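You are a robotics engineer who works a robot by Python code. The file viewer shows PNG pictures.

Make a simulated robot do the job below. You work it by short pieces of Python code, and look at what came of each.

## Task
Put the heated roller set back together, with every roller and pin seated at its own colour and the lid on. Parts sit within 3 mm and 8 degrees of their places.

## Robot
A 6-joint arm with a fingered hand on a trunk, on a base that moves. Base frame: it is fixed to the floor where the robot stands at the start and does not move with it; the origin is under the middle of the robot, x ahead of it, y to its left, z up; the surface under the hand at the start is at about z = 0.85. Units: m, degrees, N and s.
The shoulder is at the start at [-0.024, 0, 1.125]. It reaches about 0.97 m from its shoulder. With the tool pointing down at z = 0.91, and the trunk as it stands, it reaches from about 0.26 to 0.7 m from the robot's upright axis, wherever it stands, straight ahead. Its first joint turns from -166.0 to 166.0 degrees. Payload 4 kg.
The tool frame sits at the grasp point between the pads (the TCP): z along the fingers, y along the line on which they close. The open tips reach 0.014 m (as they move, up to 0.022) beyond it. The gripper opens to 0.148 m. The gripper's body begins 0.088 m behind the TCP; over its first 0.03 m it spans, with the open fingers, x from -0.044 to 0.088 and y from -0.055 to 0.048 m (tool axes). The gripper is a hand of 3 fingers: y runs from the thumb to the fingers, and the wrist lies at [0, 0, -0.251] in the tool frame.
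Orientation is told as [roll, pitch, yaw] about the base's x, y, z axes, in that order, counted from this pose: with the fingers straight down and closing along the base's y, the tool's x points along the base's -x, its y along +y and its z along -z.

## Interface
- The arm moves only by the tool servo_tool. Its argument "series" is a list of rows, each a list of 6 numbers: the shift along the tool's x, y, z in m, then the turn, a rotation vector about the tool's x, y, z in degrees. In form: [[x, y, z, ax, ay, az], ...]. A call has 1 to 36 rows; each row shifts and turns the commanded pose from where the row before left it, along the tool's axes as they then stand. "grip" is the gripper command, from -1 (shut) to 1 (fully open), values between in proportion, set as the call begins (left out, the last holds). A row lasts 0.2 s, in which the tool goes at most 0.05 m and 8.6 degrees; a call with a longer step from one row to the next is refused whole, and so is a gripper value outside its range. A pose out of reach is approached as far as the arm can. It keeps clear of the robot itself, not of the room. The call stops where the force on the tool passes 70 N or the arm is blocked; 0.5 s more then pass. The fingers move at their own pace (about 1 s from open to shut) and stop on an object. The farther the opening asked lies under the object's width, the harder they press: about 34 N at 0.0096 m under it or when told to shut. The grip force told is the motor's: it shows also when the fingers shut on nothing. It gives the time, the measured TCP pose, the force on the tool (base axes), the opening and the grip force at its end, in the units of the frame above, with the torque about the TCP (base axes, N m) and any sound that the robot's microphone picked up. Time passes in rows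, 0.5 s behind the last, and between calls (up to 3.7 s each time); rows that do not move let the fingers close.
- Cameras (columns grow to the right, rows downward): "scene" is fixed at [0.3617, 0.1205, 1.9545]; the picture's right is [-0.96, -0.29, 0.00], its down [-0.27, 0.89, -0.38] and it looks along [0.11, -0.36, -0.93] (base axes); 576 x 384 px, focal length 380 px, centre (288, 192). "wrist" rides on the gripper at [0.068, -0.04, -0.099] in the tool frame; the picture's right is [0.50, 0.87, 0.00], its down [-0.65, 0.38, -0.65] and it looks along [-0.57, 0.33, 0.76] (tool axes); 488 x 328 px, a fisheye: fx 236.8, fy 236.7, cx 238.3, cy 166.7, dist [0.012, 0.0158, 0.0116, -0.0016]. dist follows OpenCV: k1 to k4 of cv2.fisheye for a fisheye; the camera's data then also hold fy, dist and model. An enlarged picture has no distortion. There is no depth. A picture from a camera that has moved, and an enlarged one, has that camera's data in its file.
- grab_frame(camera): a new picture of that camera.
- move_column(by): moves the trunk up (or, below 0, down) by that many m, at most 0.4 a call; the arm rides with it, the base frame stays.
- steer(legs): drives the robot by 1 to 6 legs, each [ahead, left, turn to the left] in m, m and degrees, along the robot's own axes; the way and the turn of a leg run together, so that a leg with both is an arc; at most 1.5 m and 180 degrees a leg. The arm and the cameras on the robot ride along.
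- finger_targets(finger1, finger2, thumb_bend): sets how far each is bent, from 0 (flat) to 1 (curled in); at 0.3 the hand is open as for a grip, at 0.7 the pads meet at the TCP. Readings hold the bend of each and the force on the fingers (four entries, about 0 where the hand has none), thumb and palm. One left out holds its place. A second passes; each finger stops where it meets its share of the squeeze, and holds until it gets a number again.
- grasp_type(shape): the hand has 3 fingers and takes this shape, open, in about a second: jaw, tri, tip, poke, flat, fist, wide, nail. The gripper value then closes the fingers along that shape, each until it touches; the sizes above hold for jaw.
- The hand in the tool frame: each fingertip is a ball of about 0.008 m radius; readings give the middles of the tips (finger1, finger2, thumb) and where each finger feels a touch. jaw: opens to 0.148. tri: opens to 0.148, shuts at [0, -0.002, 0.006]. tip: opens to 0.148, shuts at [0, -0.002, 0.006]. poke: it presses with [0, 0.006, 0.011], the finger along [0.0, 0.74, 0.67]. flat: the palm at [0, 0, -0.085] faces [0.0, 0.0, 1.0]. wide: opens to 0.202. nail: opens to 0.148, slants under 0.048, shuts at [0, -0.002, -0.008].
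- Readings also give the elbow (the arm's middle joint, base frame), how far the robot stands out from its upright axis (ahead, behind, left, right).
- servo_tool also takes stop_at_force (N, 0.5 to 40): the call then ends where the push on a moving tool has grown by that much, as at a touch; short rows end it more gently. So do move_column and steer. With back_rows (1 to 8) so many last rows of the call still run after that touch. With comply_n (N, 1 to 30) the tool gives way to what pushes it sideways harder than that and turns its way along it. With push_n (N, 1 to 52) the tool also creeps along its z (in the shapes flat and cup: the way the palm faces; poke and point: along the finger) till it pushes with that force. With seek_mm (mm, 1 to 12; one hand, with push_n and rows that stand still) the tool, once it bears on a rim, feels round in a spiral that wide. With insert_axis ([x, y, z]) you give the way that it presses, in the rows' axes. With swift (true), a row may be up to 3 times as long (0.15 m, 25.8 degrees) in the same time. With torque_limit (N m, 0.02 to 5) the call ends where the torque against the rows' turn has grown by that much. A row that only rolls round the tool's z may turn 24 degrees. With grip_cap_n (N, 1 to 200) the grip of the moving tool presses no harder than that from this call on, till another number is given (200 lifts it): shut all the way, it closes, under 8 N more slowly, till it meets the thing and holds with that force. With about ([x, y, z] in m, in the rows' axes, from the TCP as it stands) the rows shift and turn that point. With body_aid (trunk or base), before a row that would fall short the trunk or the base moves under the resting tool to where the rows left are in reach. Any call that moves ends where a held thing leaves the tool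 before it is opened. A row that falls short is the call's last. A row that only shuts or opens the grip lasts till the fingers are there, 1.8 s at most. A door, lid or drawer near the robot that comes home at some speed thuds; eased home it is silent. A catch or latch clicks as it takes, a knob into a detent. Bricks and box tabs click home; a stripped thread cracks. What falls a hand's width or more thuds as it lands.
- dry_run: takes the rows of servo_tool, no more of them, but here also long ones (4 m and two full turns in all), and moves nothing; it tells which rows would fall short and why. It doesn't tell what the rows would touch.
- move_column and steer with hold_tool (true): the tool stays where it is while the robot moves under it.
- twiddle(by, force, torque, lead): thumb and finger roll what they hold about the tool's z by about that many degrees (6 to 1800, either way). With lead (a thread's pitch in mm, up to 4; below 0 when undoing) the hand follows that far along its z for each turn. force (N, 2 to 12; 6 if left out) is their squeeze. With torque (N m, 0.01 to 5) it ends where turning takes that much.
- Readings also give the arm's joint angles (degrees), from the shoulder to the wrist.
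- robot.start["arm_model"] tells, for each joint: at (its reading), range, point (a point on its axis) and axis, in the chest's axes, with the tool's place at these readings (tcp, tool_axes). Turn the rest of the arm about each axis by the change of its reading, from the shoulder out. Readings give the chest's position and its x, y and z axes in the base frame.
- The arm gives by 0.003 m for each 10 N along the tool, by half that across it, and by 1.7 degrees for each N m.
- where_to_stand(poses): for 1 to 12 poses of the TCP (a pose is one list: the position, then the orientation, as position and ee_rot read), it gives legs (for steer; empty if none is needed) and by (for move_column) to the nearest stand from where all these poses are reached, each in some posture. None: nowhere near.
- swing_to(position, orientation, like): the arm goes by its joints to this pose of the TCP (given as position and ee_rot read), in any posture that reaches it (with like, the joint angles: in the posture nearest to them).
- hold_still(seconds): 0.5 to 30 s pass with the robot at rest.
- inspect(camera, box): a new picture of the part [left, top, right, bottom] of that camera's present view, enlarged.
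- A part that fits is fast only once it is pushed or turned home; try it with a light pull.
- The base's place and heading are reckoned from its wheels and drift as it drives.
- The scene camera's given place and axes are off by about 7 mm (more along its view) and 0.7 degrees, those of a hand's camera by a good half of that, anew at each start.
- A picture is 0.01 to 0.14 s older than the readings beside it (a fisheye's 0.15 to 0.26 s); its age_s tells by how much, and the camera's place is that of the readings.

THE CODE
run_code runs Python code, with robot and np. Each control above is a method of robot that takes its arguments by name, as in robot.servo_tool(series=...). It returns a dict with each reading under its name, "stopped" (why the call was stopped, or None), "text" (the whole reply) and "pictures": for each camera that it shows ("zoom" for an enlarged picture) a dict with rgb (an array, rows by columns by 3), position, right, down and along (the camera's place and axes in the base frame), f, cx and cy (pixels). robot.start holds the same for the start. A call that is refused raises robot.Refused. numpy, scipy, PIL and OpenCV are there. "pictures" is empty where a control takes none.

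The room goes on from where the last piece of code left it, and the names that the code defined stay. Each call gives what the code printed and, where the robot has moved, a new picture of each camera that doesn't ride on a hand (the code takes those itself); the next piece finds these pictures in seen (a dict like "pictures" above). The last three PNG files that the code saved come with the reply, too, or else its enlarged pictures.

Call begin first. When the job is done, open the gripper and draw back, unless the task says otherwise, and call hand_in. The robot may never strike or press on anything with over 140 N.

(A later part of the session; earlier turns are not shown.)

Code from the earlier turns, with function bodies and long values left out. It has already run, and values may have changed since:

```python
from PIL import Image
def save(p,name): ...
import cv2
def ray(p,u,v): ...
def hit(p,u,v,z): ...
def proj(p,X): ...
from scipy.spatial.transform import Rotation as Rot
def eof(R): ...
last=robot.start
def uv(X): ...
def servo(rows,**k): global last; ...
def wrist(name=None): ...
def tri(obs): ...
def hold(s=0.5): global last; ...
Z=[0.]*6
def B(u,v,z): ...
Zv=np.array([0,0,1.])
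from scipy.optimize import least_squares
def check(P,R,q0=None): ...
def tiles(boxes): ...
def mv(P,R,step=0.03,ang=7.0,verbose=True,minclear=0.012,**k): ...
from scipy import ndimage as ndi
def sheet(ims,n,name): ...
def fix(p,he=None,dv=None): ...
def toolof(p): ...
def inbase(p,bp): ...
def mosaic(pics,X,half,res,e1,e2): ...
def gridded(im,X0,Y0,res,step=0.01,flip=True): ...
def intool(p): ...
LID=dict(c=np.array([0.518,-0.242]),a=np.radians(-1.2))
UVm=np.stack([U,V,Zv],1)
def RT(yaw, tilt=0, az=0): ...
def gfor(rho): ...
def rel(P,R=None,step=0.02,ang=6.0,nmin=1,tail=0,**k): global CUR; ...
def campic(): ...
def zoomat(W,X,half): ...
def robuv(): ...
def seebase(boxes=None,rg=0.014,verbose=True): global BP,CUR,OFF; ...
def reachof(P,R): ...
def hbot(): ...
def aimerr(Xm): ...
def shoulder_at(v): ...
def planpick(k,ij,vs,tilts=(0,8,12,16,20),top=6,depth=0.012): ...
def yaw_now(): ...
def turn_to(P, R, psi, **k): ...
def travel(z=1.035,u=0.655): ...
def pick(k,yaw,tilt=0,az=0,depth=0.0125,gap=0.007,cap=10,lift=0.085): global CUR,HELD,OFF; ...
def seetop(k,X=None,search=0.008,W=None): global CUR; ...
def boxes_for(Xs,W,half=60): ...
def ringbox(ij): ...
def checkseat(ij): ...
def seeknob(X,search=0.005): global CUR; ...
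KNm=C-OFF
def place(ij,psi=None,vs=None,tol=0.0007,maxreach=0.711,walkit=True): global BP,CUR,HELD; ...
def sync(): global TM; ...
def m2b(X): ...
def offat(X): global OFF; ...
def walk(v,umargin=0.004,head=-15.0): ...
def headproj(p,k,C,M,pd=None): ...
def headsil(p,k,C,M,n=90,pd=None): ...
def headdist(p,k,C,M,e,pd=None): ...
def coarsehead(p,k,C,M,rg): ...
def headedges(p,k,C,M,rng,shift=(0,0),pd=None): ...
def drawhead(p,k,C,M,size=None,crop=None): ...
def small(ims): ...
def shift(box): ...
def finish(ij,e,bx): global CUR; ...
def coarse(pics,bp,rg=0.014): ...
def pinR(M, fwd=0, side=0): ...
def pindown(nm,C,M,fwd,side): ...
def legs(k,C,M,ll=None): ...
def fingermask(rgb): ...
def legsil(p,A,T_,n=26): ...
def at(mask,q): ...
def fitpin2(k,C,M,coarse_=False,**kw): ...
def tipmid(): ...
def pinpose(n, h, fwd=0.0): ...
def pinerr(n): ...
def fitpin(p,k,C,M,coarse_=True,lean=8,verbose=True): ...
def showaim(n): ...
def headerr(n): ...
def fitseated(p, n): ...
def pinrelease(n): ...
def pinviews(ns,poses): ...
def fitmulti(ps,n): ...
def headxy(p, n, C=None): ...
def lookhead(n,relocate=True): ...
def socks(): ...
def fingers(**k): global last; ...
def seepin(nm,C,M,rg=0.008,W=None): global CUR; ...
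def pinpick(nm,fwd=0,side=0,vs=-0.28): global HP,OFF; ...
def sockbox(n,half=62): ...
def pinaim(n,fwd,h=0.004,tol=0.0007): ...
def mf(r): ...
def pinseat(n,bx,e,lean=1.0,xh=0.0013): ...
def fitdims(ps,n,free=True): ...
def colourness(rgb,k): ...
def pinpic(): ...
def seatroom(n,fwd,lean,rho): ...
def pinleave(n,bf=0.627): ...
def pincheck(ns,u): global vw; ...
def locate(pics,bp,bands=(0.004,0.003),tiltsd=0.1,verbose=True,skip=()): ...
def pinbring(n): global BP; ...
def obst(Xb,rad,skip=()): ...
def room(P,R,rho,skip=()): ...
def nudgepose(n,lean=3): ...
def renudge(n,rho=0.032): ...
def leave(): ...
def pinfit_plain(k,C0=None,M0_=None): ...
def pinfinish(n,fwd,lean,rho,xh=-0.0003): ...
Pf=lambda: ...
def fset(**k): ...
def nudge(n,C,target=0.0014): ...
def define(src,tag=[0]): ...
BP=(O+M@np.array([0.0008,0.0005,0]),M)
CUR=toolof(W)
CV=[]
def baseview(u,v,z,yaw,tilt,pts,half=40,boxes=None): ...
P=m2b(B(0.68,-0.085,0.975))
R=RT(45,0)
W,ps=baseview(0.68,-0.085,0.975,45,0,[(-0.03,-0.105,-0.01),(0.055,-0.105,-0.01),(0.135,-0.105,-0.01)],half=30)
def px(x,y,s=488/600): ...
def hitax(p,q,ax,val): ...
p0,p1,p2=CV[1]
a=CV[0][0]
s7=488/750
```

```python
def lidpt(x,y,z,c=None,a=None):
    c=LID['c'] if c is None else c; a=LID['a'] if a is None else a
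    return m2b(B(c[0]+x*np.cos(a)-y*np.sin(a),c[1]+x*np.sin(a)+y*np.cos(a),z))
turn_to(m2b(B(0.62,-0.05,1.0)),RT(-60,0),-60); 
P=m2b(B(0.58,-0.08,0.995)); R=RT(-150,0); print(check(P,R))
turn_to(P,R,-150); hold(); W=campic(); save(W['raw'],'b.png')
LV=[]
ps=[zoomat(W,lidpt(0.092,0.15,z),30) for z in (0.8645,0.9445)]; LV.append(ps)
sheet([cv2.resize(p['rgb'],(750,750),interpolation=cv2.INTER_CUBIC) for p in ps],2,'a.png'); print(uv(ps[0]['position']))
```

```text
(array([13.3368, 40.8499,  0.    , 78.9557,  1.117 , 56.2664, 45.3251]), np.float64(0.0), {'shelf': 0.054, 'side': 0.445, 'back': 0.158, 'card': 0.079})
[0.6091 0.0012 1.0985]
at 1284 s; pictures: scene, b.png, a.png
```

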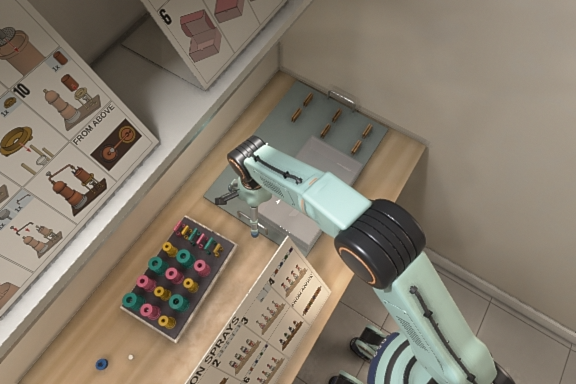

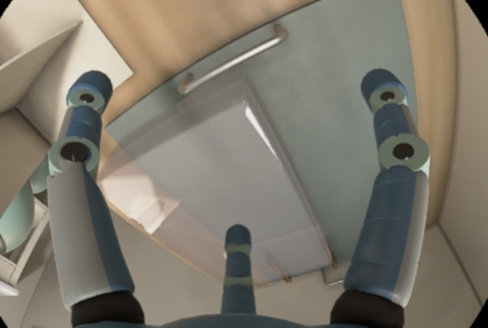

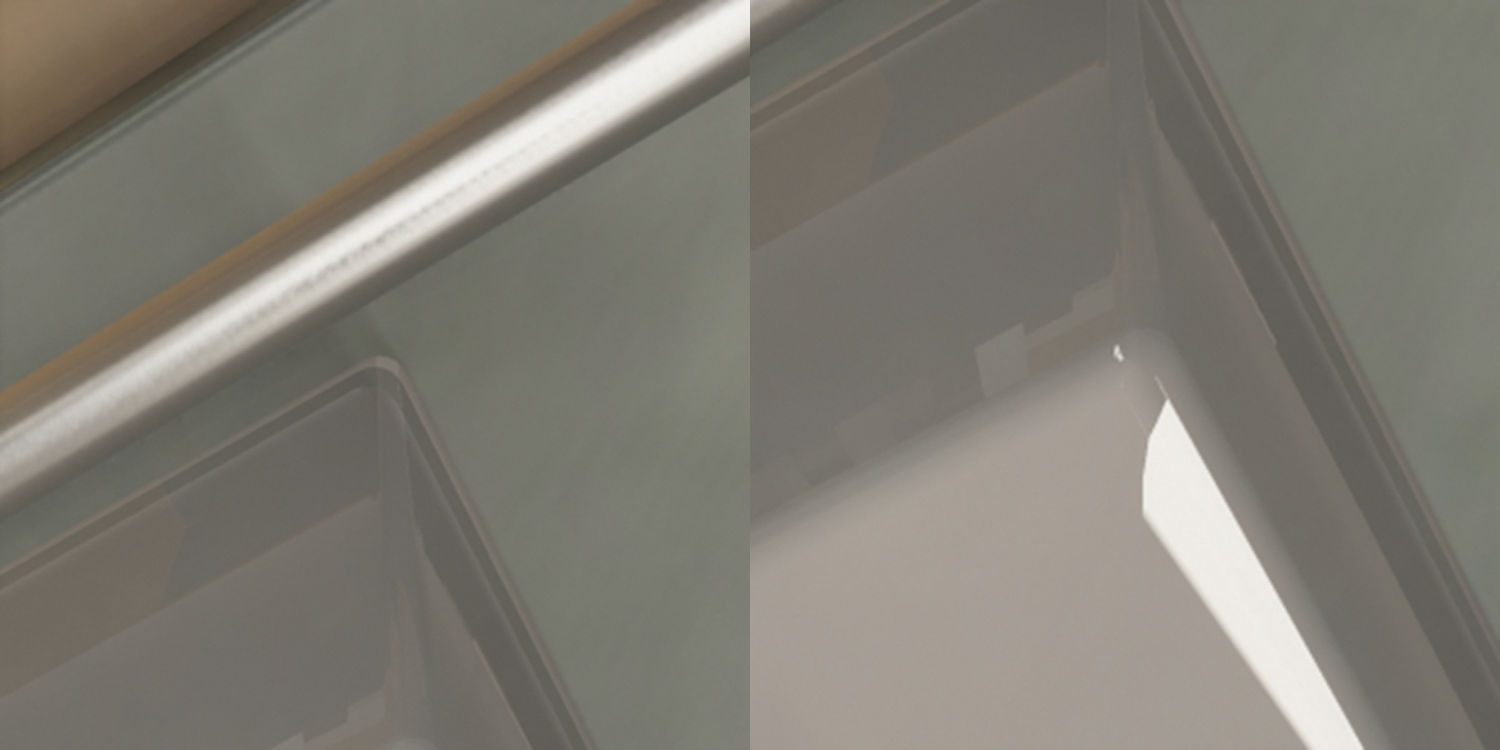

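```python
DC=BP[0]+BP[1]@np.array([0.053,0.041,0]); print(uv(DC),robuv(),last['chest position'])
for (u,v,z) in [(0.4916,-0.2266,0.965),(0.4916,-0.2266,1.03),(0.61,-0.2,1.03),(0.64,-0.14,1.056),(0.665,0.0,1.056),(0.678,0.172,1.056),(0.678,0.172,0.978)]:
    P=m2b(B(u,v,z)); R=RT(-88,0); print((u,v,z),round(reachof(P,R),4),check(P,R))
```

```text
[0.6623 0.1896 0.8869] (array([-0.0059,  0.0762]), -15.3) [-0.0205, 0.087, 1.1693]
(0.4916, -0.2266, 0.965) 0.5778 (array([ 30.0041,  40.4909,   0.    ,  86.2739,   2.6436,  49.7676, -34.4009]), np.float64(0.0), {'shelf': 0.08, 'side': 0.296, 'back': 0.207, 'card': 0.085})
(0.4916, -0.2266, 1.03) 0.5869 (array([ 30.2357,  35.29  ,   0.    ,  83.8632,   2.4124,  57.3803, -34.2243]), np.float64(0.0), {'shelf': 0.07, 'side': 0.296, 'back': 0.207, 'card': 0.088})
(0.61, -0.2, 1.03) 0.6777 (array([ 22.8159,  51.0426,   0.    ,  53.3504,   1.6443,  71.891 , -26.0243]), np.float64(0.0), {'shelf': 0.034, 'side': 0.325, 'back': 0.157, 'card': 0.113})
(0.64, -0.14, 1.056) 0.6885 (array([ 17.0782,  51.3129,   0.    ,  48.209 ,   1.2151,  76.62  , -20.0671]), np.float64(0.0), {'shelf': 0.007, 'side': 0.386, 'back': 0.128, 'card': 0.111})
(0.665, 0.0, 1.056) 0.6827 (array([ 4.721 , 49.6969,  0.    , 51.0422,  0.3382, 75.236 , -7.5435]), np.float64(0.0), {'shelf': 0.001, 'side': 0.459, 'back': 0.105, 'card': 0.102})
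(0.678, 0.172, 1.056) 0.6982 (array([-10.1248,  53.9298,   0.    ,  42.8478,  -0.7298,  79.2472,   7.4887]), np.float64(0.0), {'shelf': 0.005, 'side': 0.494, 'back': 0.095, 'card': 0.093})
(0.678, 0.172, 0.978) 0.6869 (array([-10.0429,  57.3688,   0.    ,  49.0116,  -0.7587,  69.6442,   7.5337]), np.float64(0.0), {'shelf': 0.056, 'side': 0.494, 'back': 0.095, 'card': 0.091})
at 1284 s; pictures: none, as the robot has not moved
```

```python
servo([Z],grip=gfor(0.031))
KN=m2b(KNm); KN[2]=0.9695
mv(m2b(B(0.55,-0.15,1.02)),RT(-120,0)); mv(KN+[0,0,0.045],RT(-90,0)); hold()
C,f,p=seeknob(KN,0.007); KN=C; print(uv(KN))
W=wrist('b.png'); save(p,'a.png')
```

```text
knob off [2.1 3.  0. ] r 13.18 inl 0.67 z by size 0.9726
[ 0.4862 -0.2108  0.9695]
at 1290 s; pictures: scene, b.png, a.png
```

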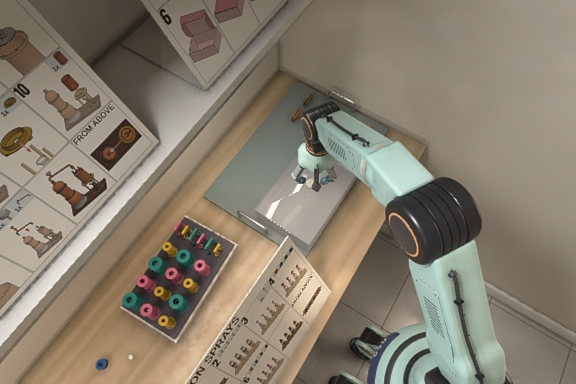

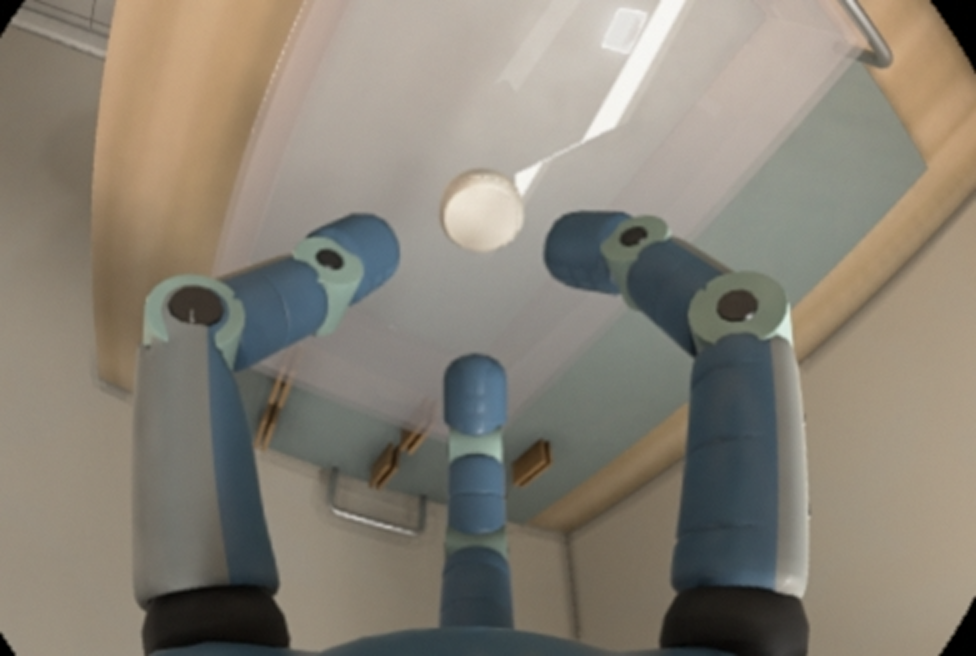

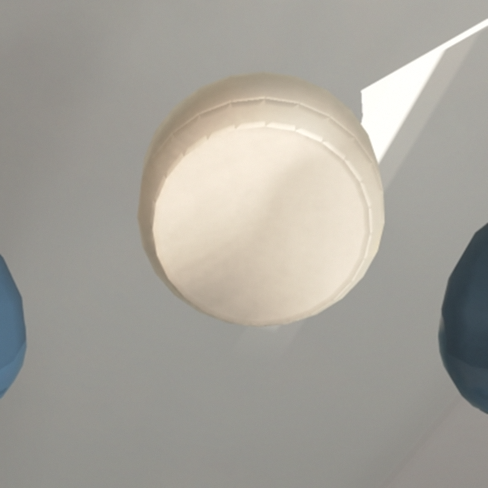

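```python
def alltiles(step=110,size=130):
    bs=[[x,y,x+size,y+size] for y in (0,110) for x in (30,130,230,330)]
    return [fix(t) for t in tiles(bs)]
def lidframe(K,a):
    M=UVm@Rot.from_euler('z',a,degrees=True).as_matrix(); return (K.copy(),M)
T1=alltiles()
LF=lidframe(KN,-0.3)
def topview(T,LF,z,half=(0.13,0.19),res=0.0003,c=(0,0),enh=True):
    ps=[inbase(p,LF) for p in T]
    im=mosaic(ps,np.array([c[0],c[1],z]),half,res,np.array([1.,0,0]),np.array([0,-1.,0]))
    if enh:
        lab=cv2.cvtColor(im,cv2.COLOR_RGB2LAB); lab[...,0]=cv2.createCLAHE(3.0,(6,6)).apply(lab[...,0]); im=cv2.cvtColor(lab,cv2.COLOR_LAB2RGB)
    return gridded(im,c[0],c[1],res,0.02)
a=topview(T1,LF,-0.025); b=topview(T1,LF,-0.105)
Image.fromarray(np.hstack([a,b])).save('a.png')
```

```text
at 1290 s; pictures: a.png
```

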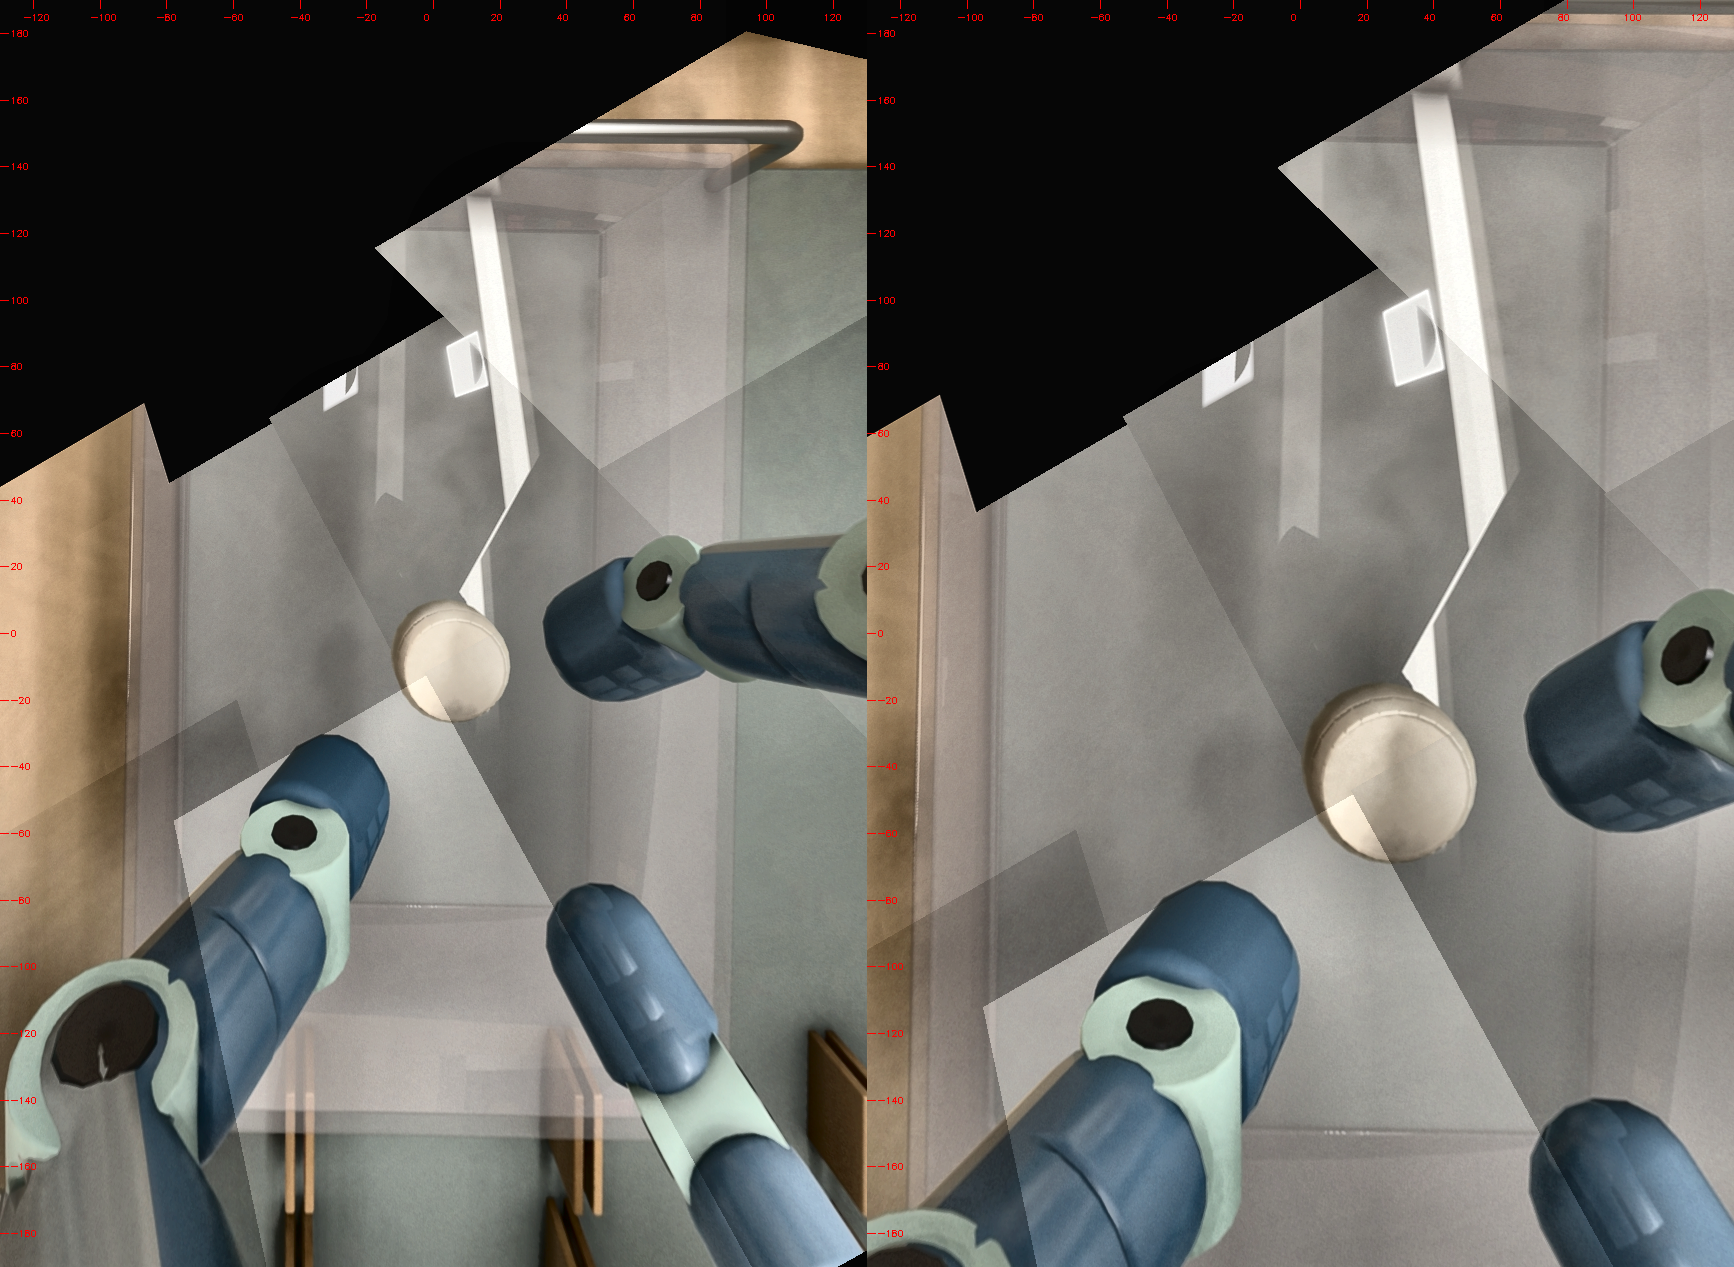

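```python
def strip(ps,side,z,off,half=0.008,res=0.0001,L=None,seg=0.002):
    # side: 0 back(+x) 1 front(-x) 2 left(+y) 3 right(-y); columns run outward, rows along the edge
    n=np.array([[1.,0,0],[-1.,0,0],[0,1.,0],[0,-1.,0]][side]); t=np.array([0,1.,0]) if side<2 else np.array([1.,0,0])
    L=L or (0.145 if side<2 else 0.086)
    a=np.arange(-half,half+1e-9,res); b=np.arange(-L,L,seg/4)[:int(2*L/seg)*4]
    G=n*off+Zv*z+a[None,:,None]*n+b[:,None,None]*t
    out=np.full((len(b)//4,len(a),3),np.nan,np.float32); best=np.full(len(b)//4,-1e9)
    for p in ps:
        q=proj(p,G).astype(np.float32); H,Wd=p['rgb'].shape[:2]
        fr=((G-p['position'])@p['along']>0.01).all(1)
        mg=np.minimum(np.minimum(q[...,0],Wd-1-q[...,0]),np.minimum(q[...,1],H-1-q[...,1])).min(1); mg[~fr]=-1; mg=mg.reshape(-1,4).min(1)
        im=cv2.remap(p['rgb'].astype(np.float32),q[...,0],q[...,1],cv2.INTER_CUBIC).reshape(-1,4,len(a),3).mean(1)
        m=(mg>2)&(mg>best); out[m]=im[m]; best[m]=mg[m]
    return out,a+off,b.reshape(-1,4).mean(1)
def showstrip(s,gain=5,title=''):
    im,a,b=s; d=im-np.nanmean(im,1,keepdims=True); v=np.nan_to_num(np.clip(128+gain*d,0,255)).astype(np.uint8)
    v=cv2.resize(v,(v.shape[1]*2,600),interpolation=cv2.INTER_NEAREST); v=np.pad(v,((30,0),(0,8),(0,0)),constant_values=255)
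    for x in np.arange(np.ceil(a[0]*500),a[-1]*500)*2:
        c=int(round((x/1000-a[0])/(a[1]-a[0])*2)); cv2.line(v,(c,24),(c,34),(255,0,0),1); cv2.putText(v,str(int(x)),(c-10,22),0,0.33,(255,0,0),1)
    cv2.putText(v,title,(4,10),0,0.35,(0,0,0),1); return v
import warnings; warnings.filterwarnings('ignore')
LF=lidframe(KN,-1.56); ps=[inbase(p,LF) for p in T1]; print(ps[0]['position'])
rows=[np.hstack([showstrip(strip(ps,s,z,0.091 if s<2 else 0.149),g,f'side {s} z {z}') for s in range(4)]) for z,g in ((-0.025,4),(-0.105,10))]
Image.fromarray(np.vstack(rows)).save('a.png')
```

```text
[-0.0422  0.0629  0.1467]
at 1290 s; pictures: a.png
```

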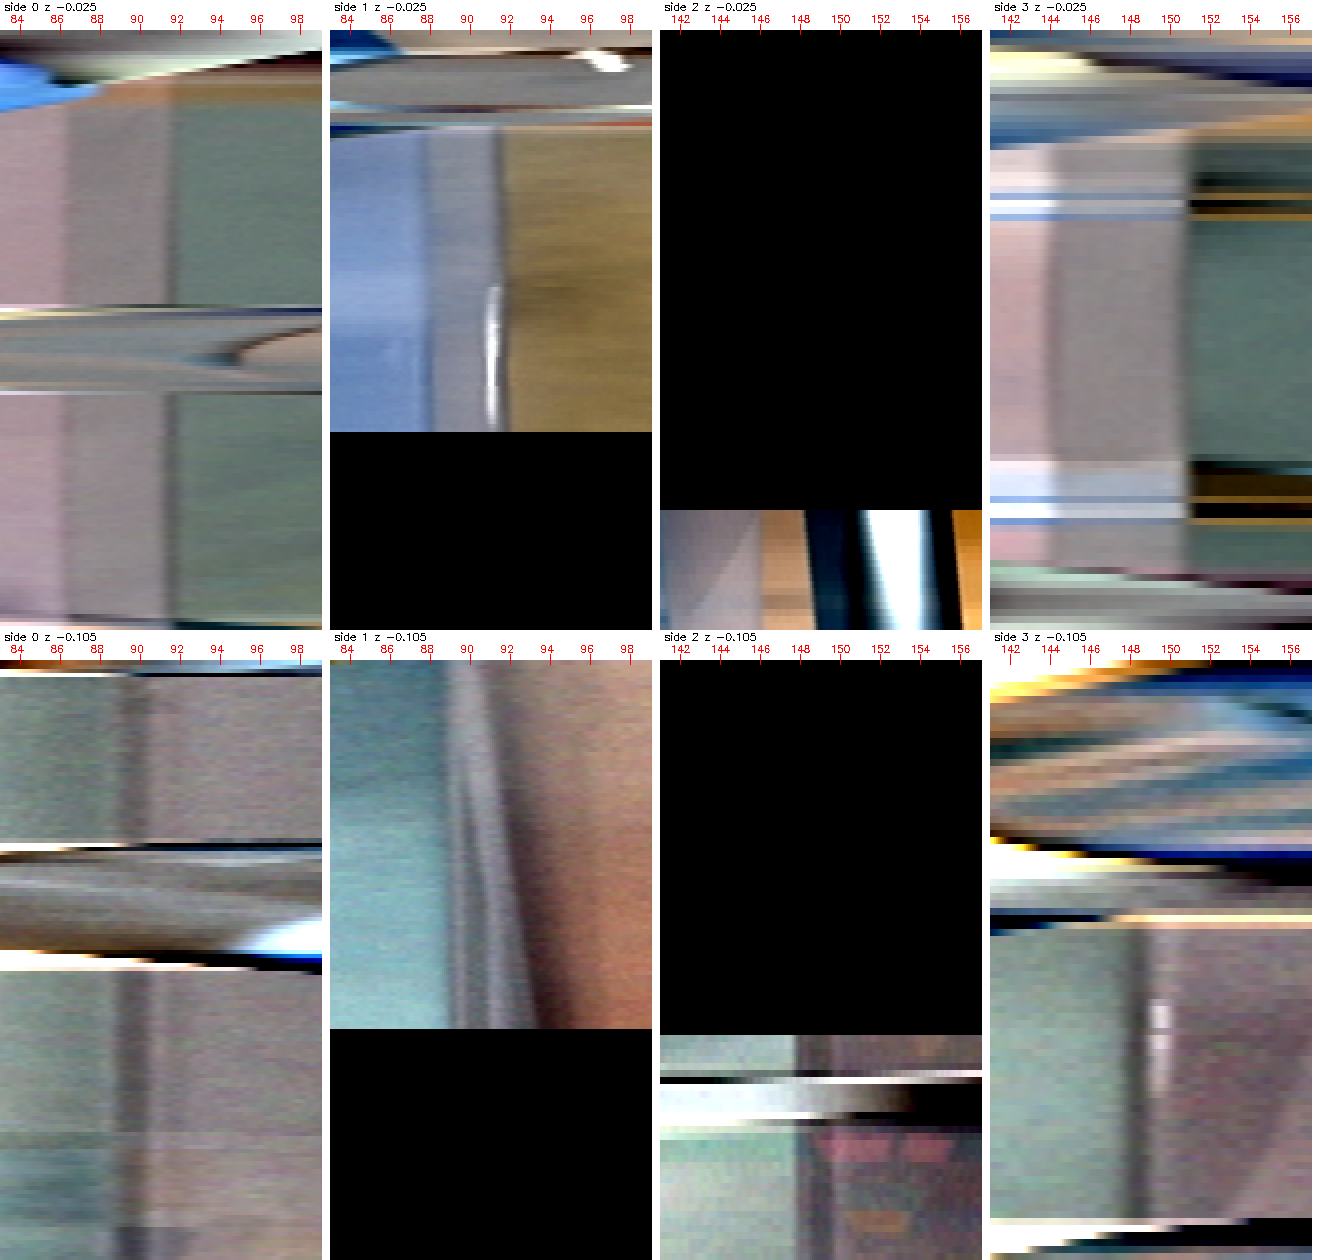

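```python
Rg=RT(-90,0)
rel(KN+[0,0,0.016],Rg,step=0.01); hold()
C,f,p=seeknob(KN,0.004); KN=C
r=rel(KN+[0,0,-0.0045],step=0.004,stop_at_force=3); hold()
for it in range(3):
    C,f,p=seeknob(KN,0.003); KN=C; d=KN+[0,0,-0.0045]-CUR[0]; print('err',(d@UVm*1000).round(1),eof(CUR[1]).round(2))
    if np.abs(d).max()<0.0008 or it==2: break
    rel(CUR[0]+0.8*d,nmin=2); hold()
save(p,'a.png'); wrist('b.png')
```

```text
knob off [-0.4 -1.1  0. ] r 12.9 inl 0.61 z by size 0.9695
knob off [0.8 0.6 0. ] r 13.16 inl 0.69 z by size 0.9714
err [ 1.4 -0.7 -0.7] [   0.22   -0.09 -104.53]
knob off [-1.1  0.4  0. ] r 13.0 inl 0.73 z by size 0.9702
err [-0.   1.4  1.4] [   0.23   -0.12 -104.48]
knob off [ 1.4 -1.5  0. ] r 13.26 inl 0.68 z by size 0.9722
err [ 0.6 -1.5 -1.8] [   0.21   -0.19 -104.5 ]
at 1296 s; pictures: scene, a.png, b.png
```

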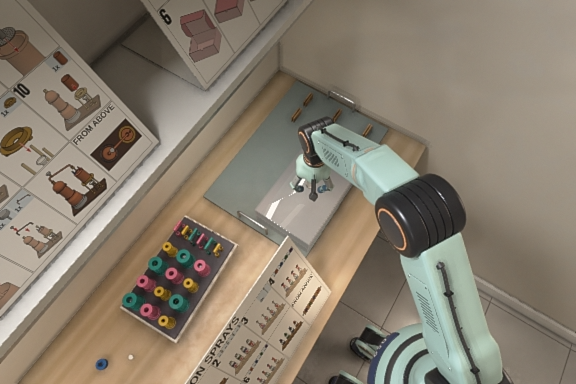

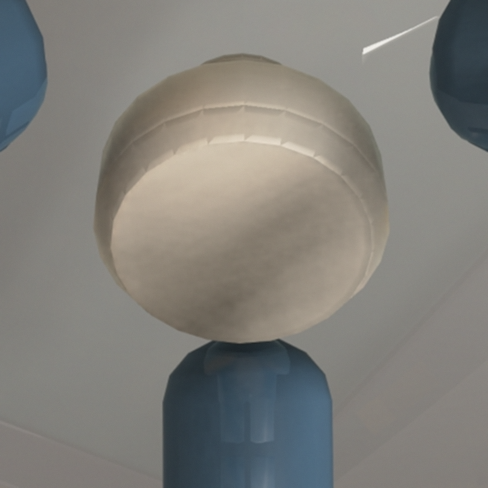

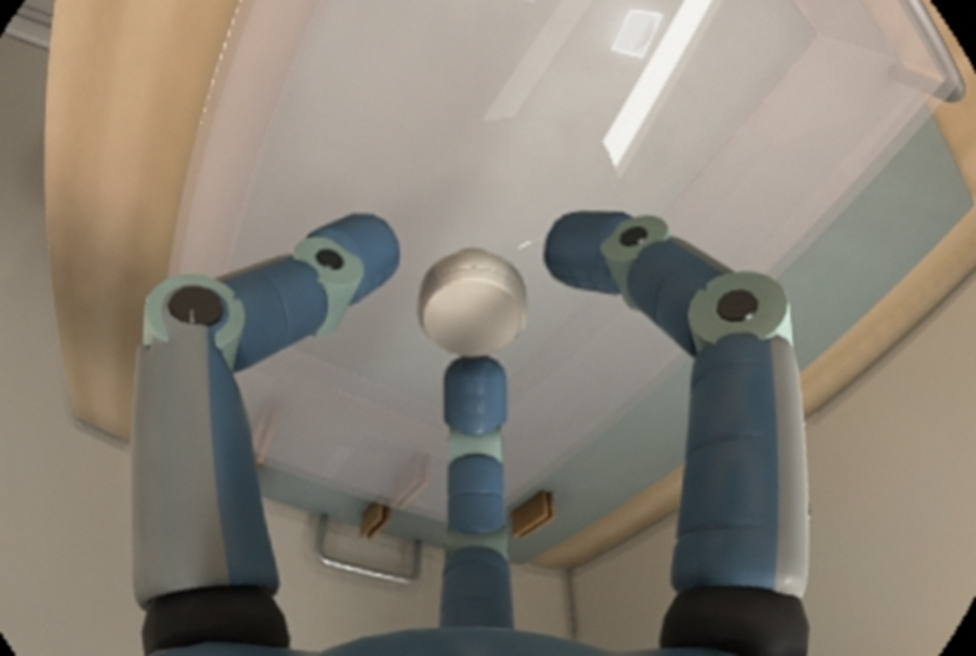

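```python
NN=np.array([[1.,0,0],[-1.,0,0],[0,1.,0],[0,-1.,0]])
def edgepts(ps,side,z,off,kind,half=0.003,seg=0.008,L=None):
    im,a,b=strip(ps,side,z,off,half=half+0.001,L=L,seg=0.002); k=int(round(seg/0.002)); out=[]
    t=np.array([0,1.,0]) if side<2 else np.array([1.,0,0])
    for i in range(0,len(b)-k+1,k):
        pr=im[i:i+k].mean(0)
        if np.isnan(pr).any(): continue
        if (pr[:,2]-pr[:,0]).max()>14 or (pr[:,1]-pr[:,0]).max()>22: continue
        g=ndi.gaussian_filter1d(pr,2.5,axis=0,order=1,mode='nearest')
        s=-g.mean(1)+0.0 if kind=='in' else np.linalg.norm(g,axis=1)
        if kind=='in': s=-(g[:,1]*0.7+g[:,2]*0.3)
        if kind=='top':
            s=s*(a>off-half*0.8)
        j=10+int(np.argmax(s[10:-10])); d=0.5*(s[j-1]-s[j+1])/min(s[j-1]-2*s[j]+s[j+1],-1e-9)
        if abs(d)>1: continue
        out.append(np.r_[NN[side]*(a[j]+d*0.0001)+Zv*z+t*b[i:i+k].mean(),s[j]])
    return np.array(out).reshape(-1,4)
LIDE={('in',0):0.0888,('in',1):0.0888,('in',2):0.1477,('in',3):0.1477,('top',0):0.0915,('top',1):0.0915,('top',2):0.149,('top',3):0.1507}
ZE={'in':-0.105,'top':-0.025}
def lidfit(T,L,halfs=(0.003,0.0015),use=None,knob=None,verbose=True):
    # T pictures and L pose of the lid (knob top), in one frame
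    O,M=L; use=use or [('in',0),('in',1),('in',2),('in',3),('top',0),('top',1),('top',3)]
    for half in halfs:
        ps=[inbase(p,(O,M)) for p in T]; cam=T[0]['position']; obs=[]
        for m,(kind,s) in enumerate(use):
            for e in edgepts(ps,s,ZE[kind],LIDE[kind,s],kind,half): obs.append(np.r_[O+M@e[:3]-cam,NN[s],LIDE[kind,s],ZE[kind],m])
        obs=np.array(obs)
        def res(x,raw=False):
            M2=Rot.from_rotvec(x[3:]).as_matrix()@M; O2=O+x[:3]; c=(cam-O2)@M2; d=obs[:,:3]@M2
            Q=c+d*((obs[:,7]-c[2])/d[:,2])[:,None]; e=(Q*obs[:,3:6]).sum(1)-obs[:,6]
            if raw: return e
            return np.r_[e/0.00015,x[:3]/0.003,x[3:]/0.03]
        so=least_squares(res,np.zeros(6),loss='soft_l1',x_scale=0.001); so=least_squares(res,so.x,loss='cauchy',x_scale=0.001)
        e=res(so.x,True); O,M=O+so.x[:3],Rot.from_rotvec(so.x[3:]).as_matrix()@M
    if verbose: print('  '.join(f"{k}{s}:{int((np.abs(e[obs[:,8]==m])<0.0003).sum())}/{int((obs[:,8]==m).sum())}({np.median(e[obs[:,8]==m])*1000:+.2f})" for m,(k,s) in enumerate(use)))
    return O,M
def lidinfo(L,name=''): print(name,uv(L[0]).round(4),'rpy',Rot.from_matrix(UVm.T@L[1]).as_euler('xyz',degrees=True).round(2))
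L1=lidfit(T1,LF); lidinfo(L1,'high view')
T2=alltiles(); L2=lidfit(T2,L1,halfs=(0.004,0.002,0.0012)); lidinfo(L2,'low view')
def lidtool(L,T): 
    P,R=toolof(T[0]); return (L[0]-P)@R,R.T@L[1]
def hinfo(H): print('in tool',(H[0]*1000).round(2),Rot.from_matrix((UVm.T@Rg).T.T@H[1]).as_euler('xyz',degrees=True).round(2))
H2=lidtool(L2,T2); hinfo(H2)
```

```text
in0:27/28(+0.02)  in1:9/19(+0.05)  in2:9/9(+0.11)  in3:10/11(+0.07)  top0:29/30(-0.08)  top1:18/26(-0.13)  top3:10/17(+0.08)
high view [ 0.486  -0.2106  0.9691] rpy [-0.06 -0.15 -1.52]
in0:25/27(+0.03)  in1:5/21(+0.91)  in2:7/7(+0.03)  in3:8/12(-0.05)  top0:26/28(-0.07)  top1:18/25(-0.02)  top3:3/7(+0.32)
low view [ 0.4866 -0.2112  0.971 ] rpy [-0.01  0.1  -1.43]
in tool [-0.42  0.3  -4.26] [ 0.17  0.32 -1.54]
at 1296 s; pictures: 2338_zoom.png, 2339_zoom.png, 2340_zoom.png
```

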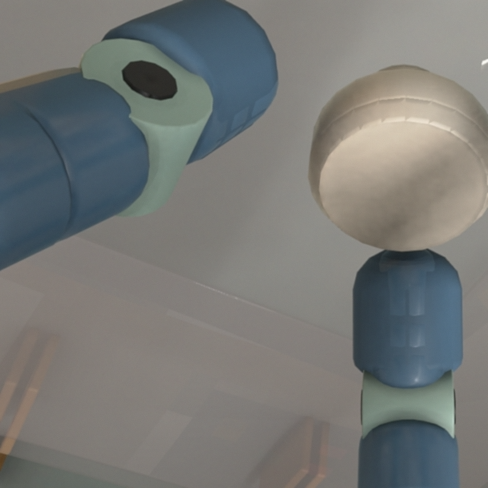

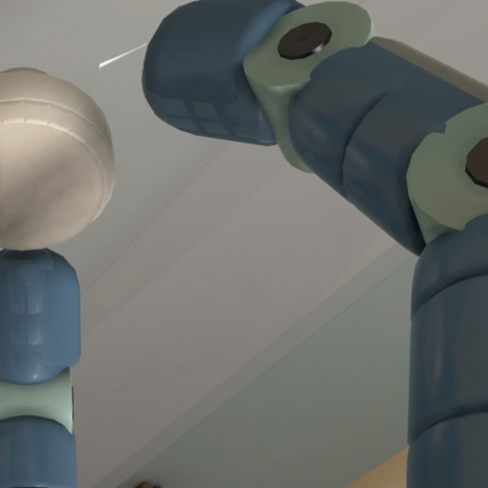

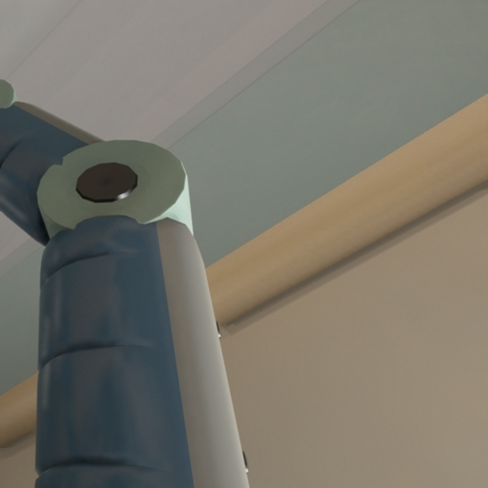

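```python
r0=hold(1.0); print(mf(r0))
servo([Z]*3,grip=-1,grip_cap_n=20); r=servo([Z]*4); print(r['finger_gap'],r['finger forces'],r['fingertips'],mf(r))
r=rel(CUR[0]+[0,0,0.03],step=0.004,stop_at_force=8); r=hold(1.0); print(r['finger_gap'],r['finger forces'],mf(r))
def lidnow(H,halfs=(0.004,0.002,0.0012),**k):
    global CUR
    T=alltiles(); CUR=toolof(T[0]); Tt=[intool(p) for p in T]; H=lidfit(Tt,H,halfs=halfs,**k); hinfo(H); lidinfo((CUR[0]+CUR[1]@H[0],CUR[1]@H[1]),'world'); return H,T
def lidstrips(T,H,name='a.png'):
    ps=[inbase(intool(p),H) for p in T]
    rows=[np.hstack([showstrip(strip(ps,s,z,0.090 if s<2 else 0.149),g,f'side {s} z {z}') for s in range(4)]) for z,g in ((-0.025,4),(-0.105,8))]
    Image.fromarray(np.vstack(rows)).save(name)
H3,T3=lidnow(H2); lidstrips(T3,H3)
```

```text
mean force: [-0.16, 0.0, 0.03]
0.0263 [12.8, 11.7, 0.0, 0.0, 12.6, 0.1] [[0.0178, 0.0099, 0.0061], [-0.0171, 0.0099, 0.0052], [-0.0003, -0.0194, 0.0046]] mean force: [-0.18, 0.13, -0.05]
0.0264 [18.2, 16.2, 0.0, 0.0, 18.5, 0.1] mean force: [0.34, -0.11, -2.4]
in0:15/25(+0.03)  in1:21/23(+0.05)  in2:5/7(+0.01)  in3:2/13(+0.02)  top0:22/24(+0.00)  top1:5/19(-0.38)  top3:5/8(-0.02)
in tool [-1.18  0.37 -4.64] [ 0.47 -0.62 -0.85]
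world [ 0.487  -0.2119  0.9987] rpy [ 0.32 -0.83 -0.74]
at 1303 s; pictures: scene, a.png
```

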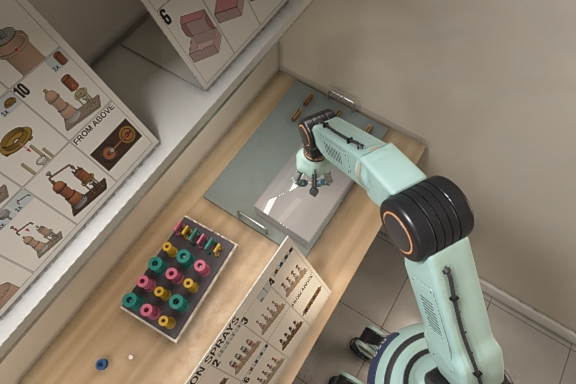

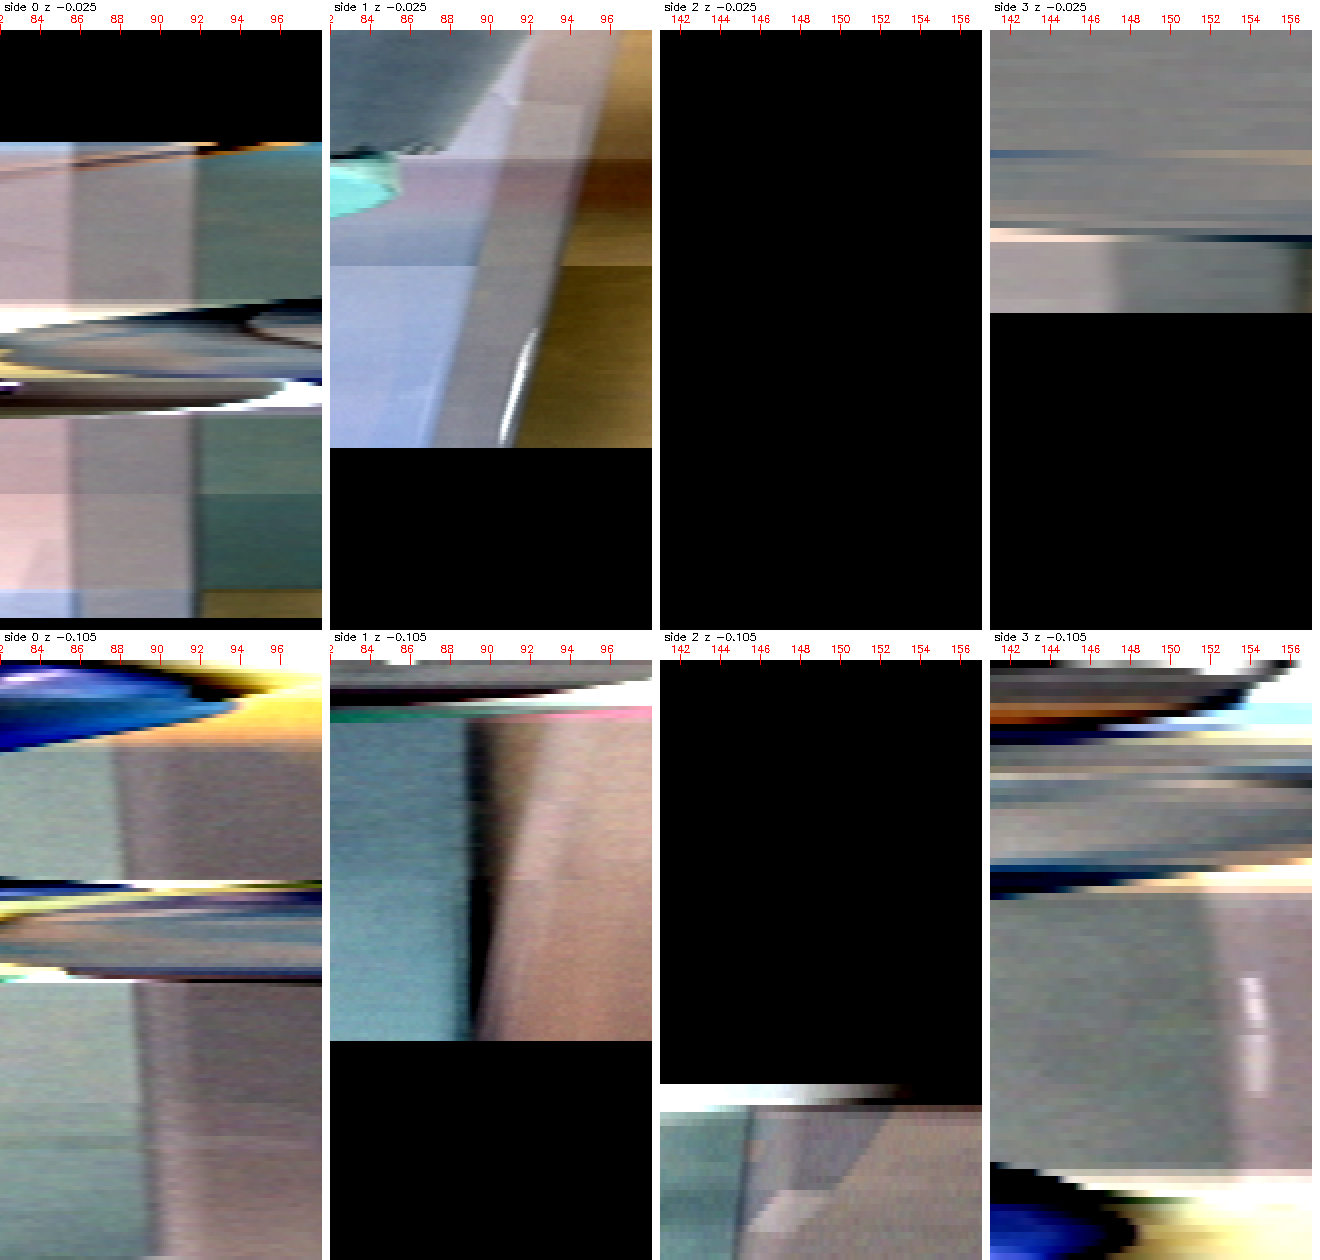

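```python
USE=[('in',0),('in',2),('in',3),('top',0),('top',1),('top',3)]
Tt=[intool(p) for p in T3]
H=(H3[0],H3[1]@Rot.from_euler('xz',[-1.1,-0.3],degrees=True).as_matrix())
H4=lidfit(Tt,H,halfs=(0.004,0.003,0.002,0.0012),use=USE); hinfo(H4); lidinfo((CUR[0]+CUR[1]@H4[0],CUR[1]@H4[1]),'world')
lidstrips(T3,H4)
```

```text
in0:25/27(+0.01)  in2:5/8(+0.03)  in3:9/16(+0.00)  top0:22/22(-0.04)  top1:25/25(-0.00)  top3:2/8(+0.08)
in tool [-1.84  0.13 -5.44] [-0.64 -0.34 -2.01]
world [ 0.4868 -0.2125  0.9995] rpy [-0.78 -0.56 -1.9 ]
at 1303 s; pictures: a.png
```

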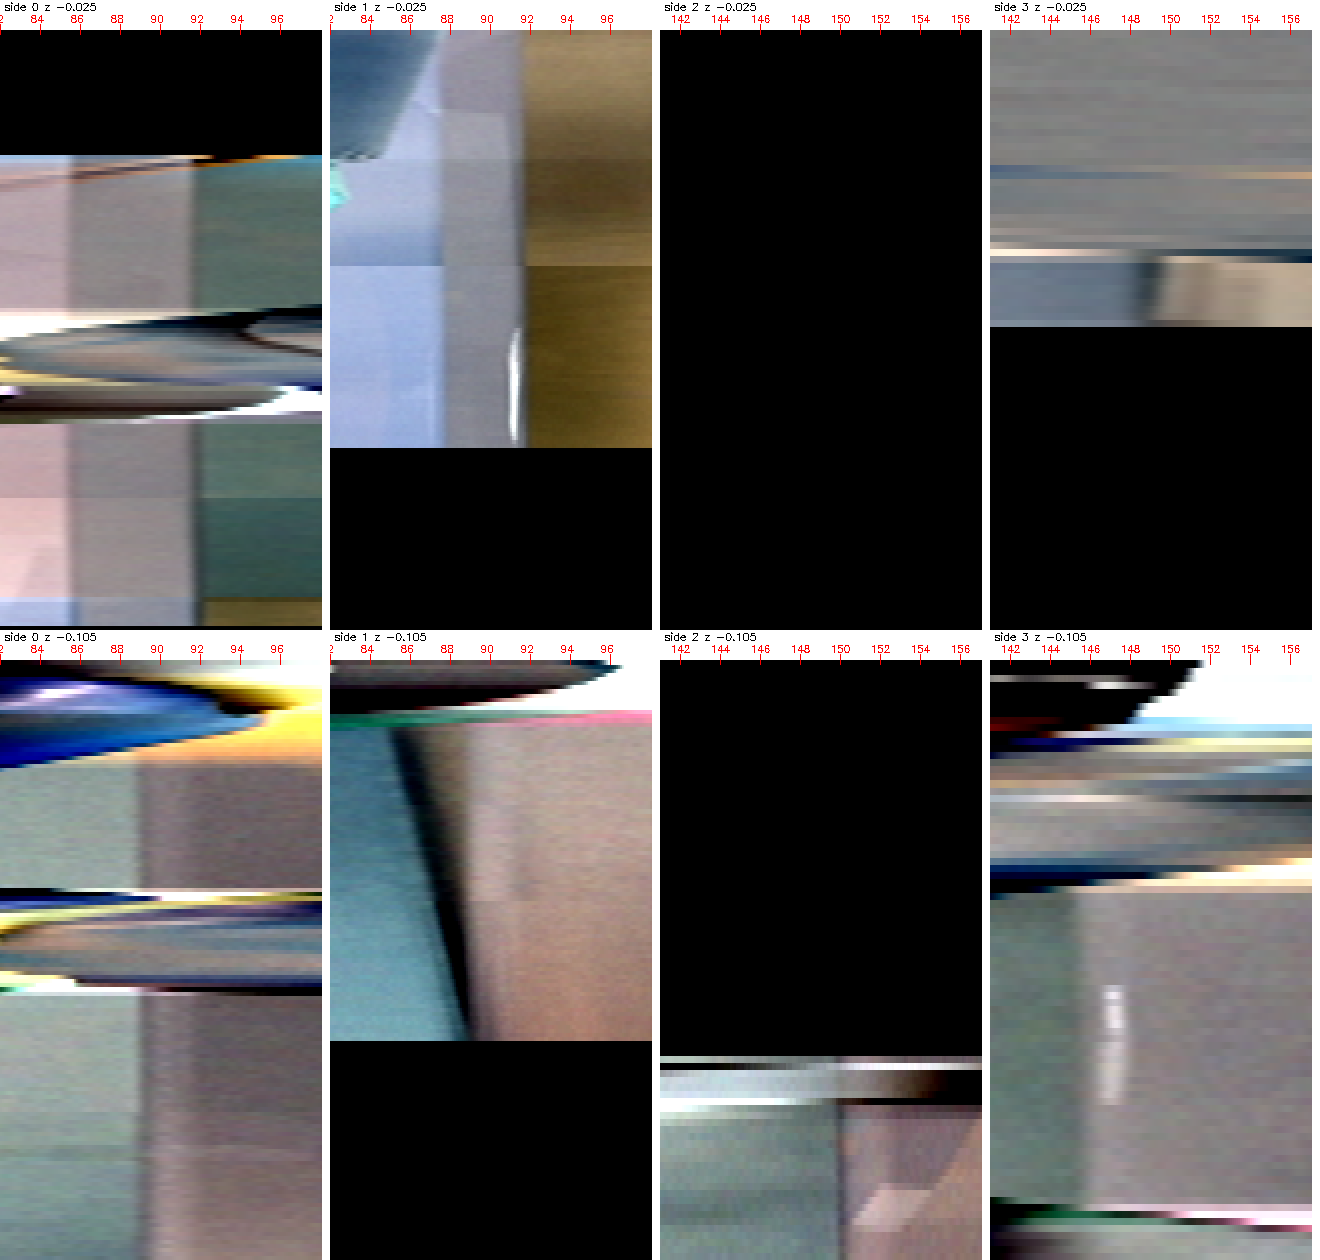

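```python
define('''
def edgepts(ps,side,z,off,kind,half=0.003,seg=0.008,L=None):
    im,a,b=strip(ps,side,z,off,half=half+0.001,L=L,seg=0.002); k=int(round(seg/0.002)); out=[]
    t=np.array([0,1.,0]) if side<2 else np.array([1.,0,0])
    for i in range(0,len(b)-k+1,k):
        pr=im[i:i+k].mean(0)
        if np.isnan(pr).any(): continue
        if (pr[:,2]-pr[:,0]).max()>14 or (pr[:,1]-pr[:,0]).max()>22: continue
        g=ndi.gaussian_filter1d(pr,2.5,axis=0,order=1,mode='nearest')
        s=np.sqrt((g**2).sum(1)+6*(g[:,0]-g[:,1])**2)
        if kind=='in': s=s*np.exp(-(a-off)/0.004)
        j=10+int(np.argmax(s[10:-10])); d=0.5*(s[j-1]-s[j+1])/min(s[j-1]-2*s[j]+s[j+1],-1e-9)
        if abs(d)>1: continue
        out.append(np.r_[NN[side]*(a[j]+d*0.0001)+Zv*z+t*b[i:i+k].mean(),s[j]])
    return np.array(out).reshape(-1,4)

def lidfit(T,L,halfs=(0.003,0.0015),use=None,knob=None,verbose=True):
    O,M=L; use=use or USE
    for half in halfs:
        ps=[inbase(p,(O,M)) for p in T]; cam=T[0]['position']; obs=[]
        for m,(kind,s) in enumerate(use):
            for e in edgepts(ps,s,ZE[kind],LIDE[kind,s],kind,half): obs.append(np.r_[O+M@e[:3]-cam,NN[s],LIDE[kind,s],ZE[kind],m])
        obs=np.array(obs)
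        def res(x,raw=False):
            M2=Rot.from_rotvec(x[3:]).as_matrix()@M; O2=O+x[:3]; c=(cam-O2)@M2; d=obs[:,:3]@M2
            Q=c+d*((obs[:,7]-c[2])/d[:,2])[:,None]; e=(Q*obs[:,3:6]).sum(1)-obs[:,6]
            if raw: return e
            kk=[]
            if knob is not None:
                d=(knob-cam)@M2; kk=np.repeat((c-d*c[2]/d[2])[:2],8)/0.0002
            return np.r_[e/0.00015,kk,x[:3]/0.003,x[3:]/0.03]
        so=least_squares(res,np.zeros(6),loss='soft_l1',x_scale=0.001); so=least_squares(res,so.x,loss='cauchy',x_scale=0.001)
        e=res(so.x,True); O,M=O+so.x[:3],Rot.from_rotvec(so.x[3:]).as_matrix()@M
    if verbose: print('  '.join(f"{k}{s}:{int((np.abs(e[obs[:,8]==m])<0.0003).sum())}/{int((obs[:,8]==m).sum())}({np.median(e[obs[:,8]==m])*1000:+.2f})" for m,(k,s) in enumerate(use)))
    return O,M

def knobtool(H):
    W=campic(); P,R=toolof(W); p=intool(zoomat(W,P+R@H[0],50))
    f=fitcircle(p,H[0],0.013,search=0.003,band=0.0007,e1=H[1][:,0],e2=H[1][:,1])
    print('knob in tool',(f['C']*1000).round(2),'r',round(f['r']*1000,2),'inl',round(f['inl'],2)); return f['C']

def lidnow(H,halfs=(0.003,0.002,0.0012),**k):
    global CUR
    T=alltiles(); CUR=toolof(T[0]); Tt=[intool(p) for p in T]; K=knobtool(H)
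    H=lidfit(Tt,(K,H[1]),halfs=halfs,knob=K,**k); hinfo(H); lidinfo((CUR[0]+CUR[1]@H[0],CUR[1]@H[1]),'world'); return H,T
''')
H5,T5=lidnow((H4[0]+H4[1]@np.array([0,0.002,0]),H4[1])); lidstrips(T5,H5)
```

```text
knob in tool [ 0.13 -0.37 -5.42] r 13.03 inl 0.7
in0:22/27(-0.05)  in2:2/8(+0.49)  in3:6/16(+0.06)  top0:22/23(+0.08)  top1:25/25(-0.02)  top3:2/6(-0.07)
in tool [ 0.07 -0.14 -5.3 ] [-0.59 -0.52 -2.  ]
world [ 0.4865 -0.2106  0.9993] rpy [-0.73 -0.73 -1.89]
at 1303 s; pictures: a.png
```

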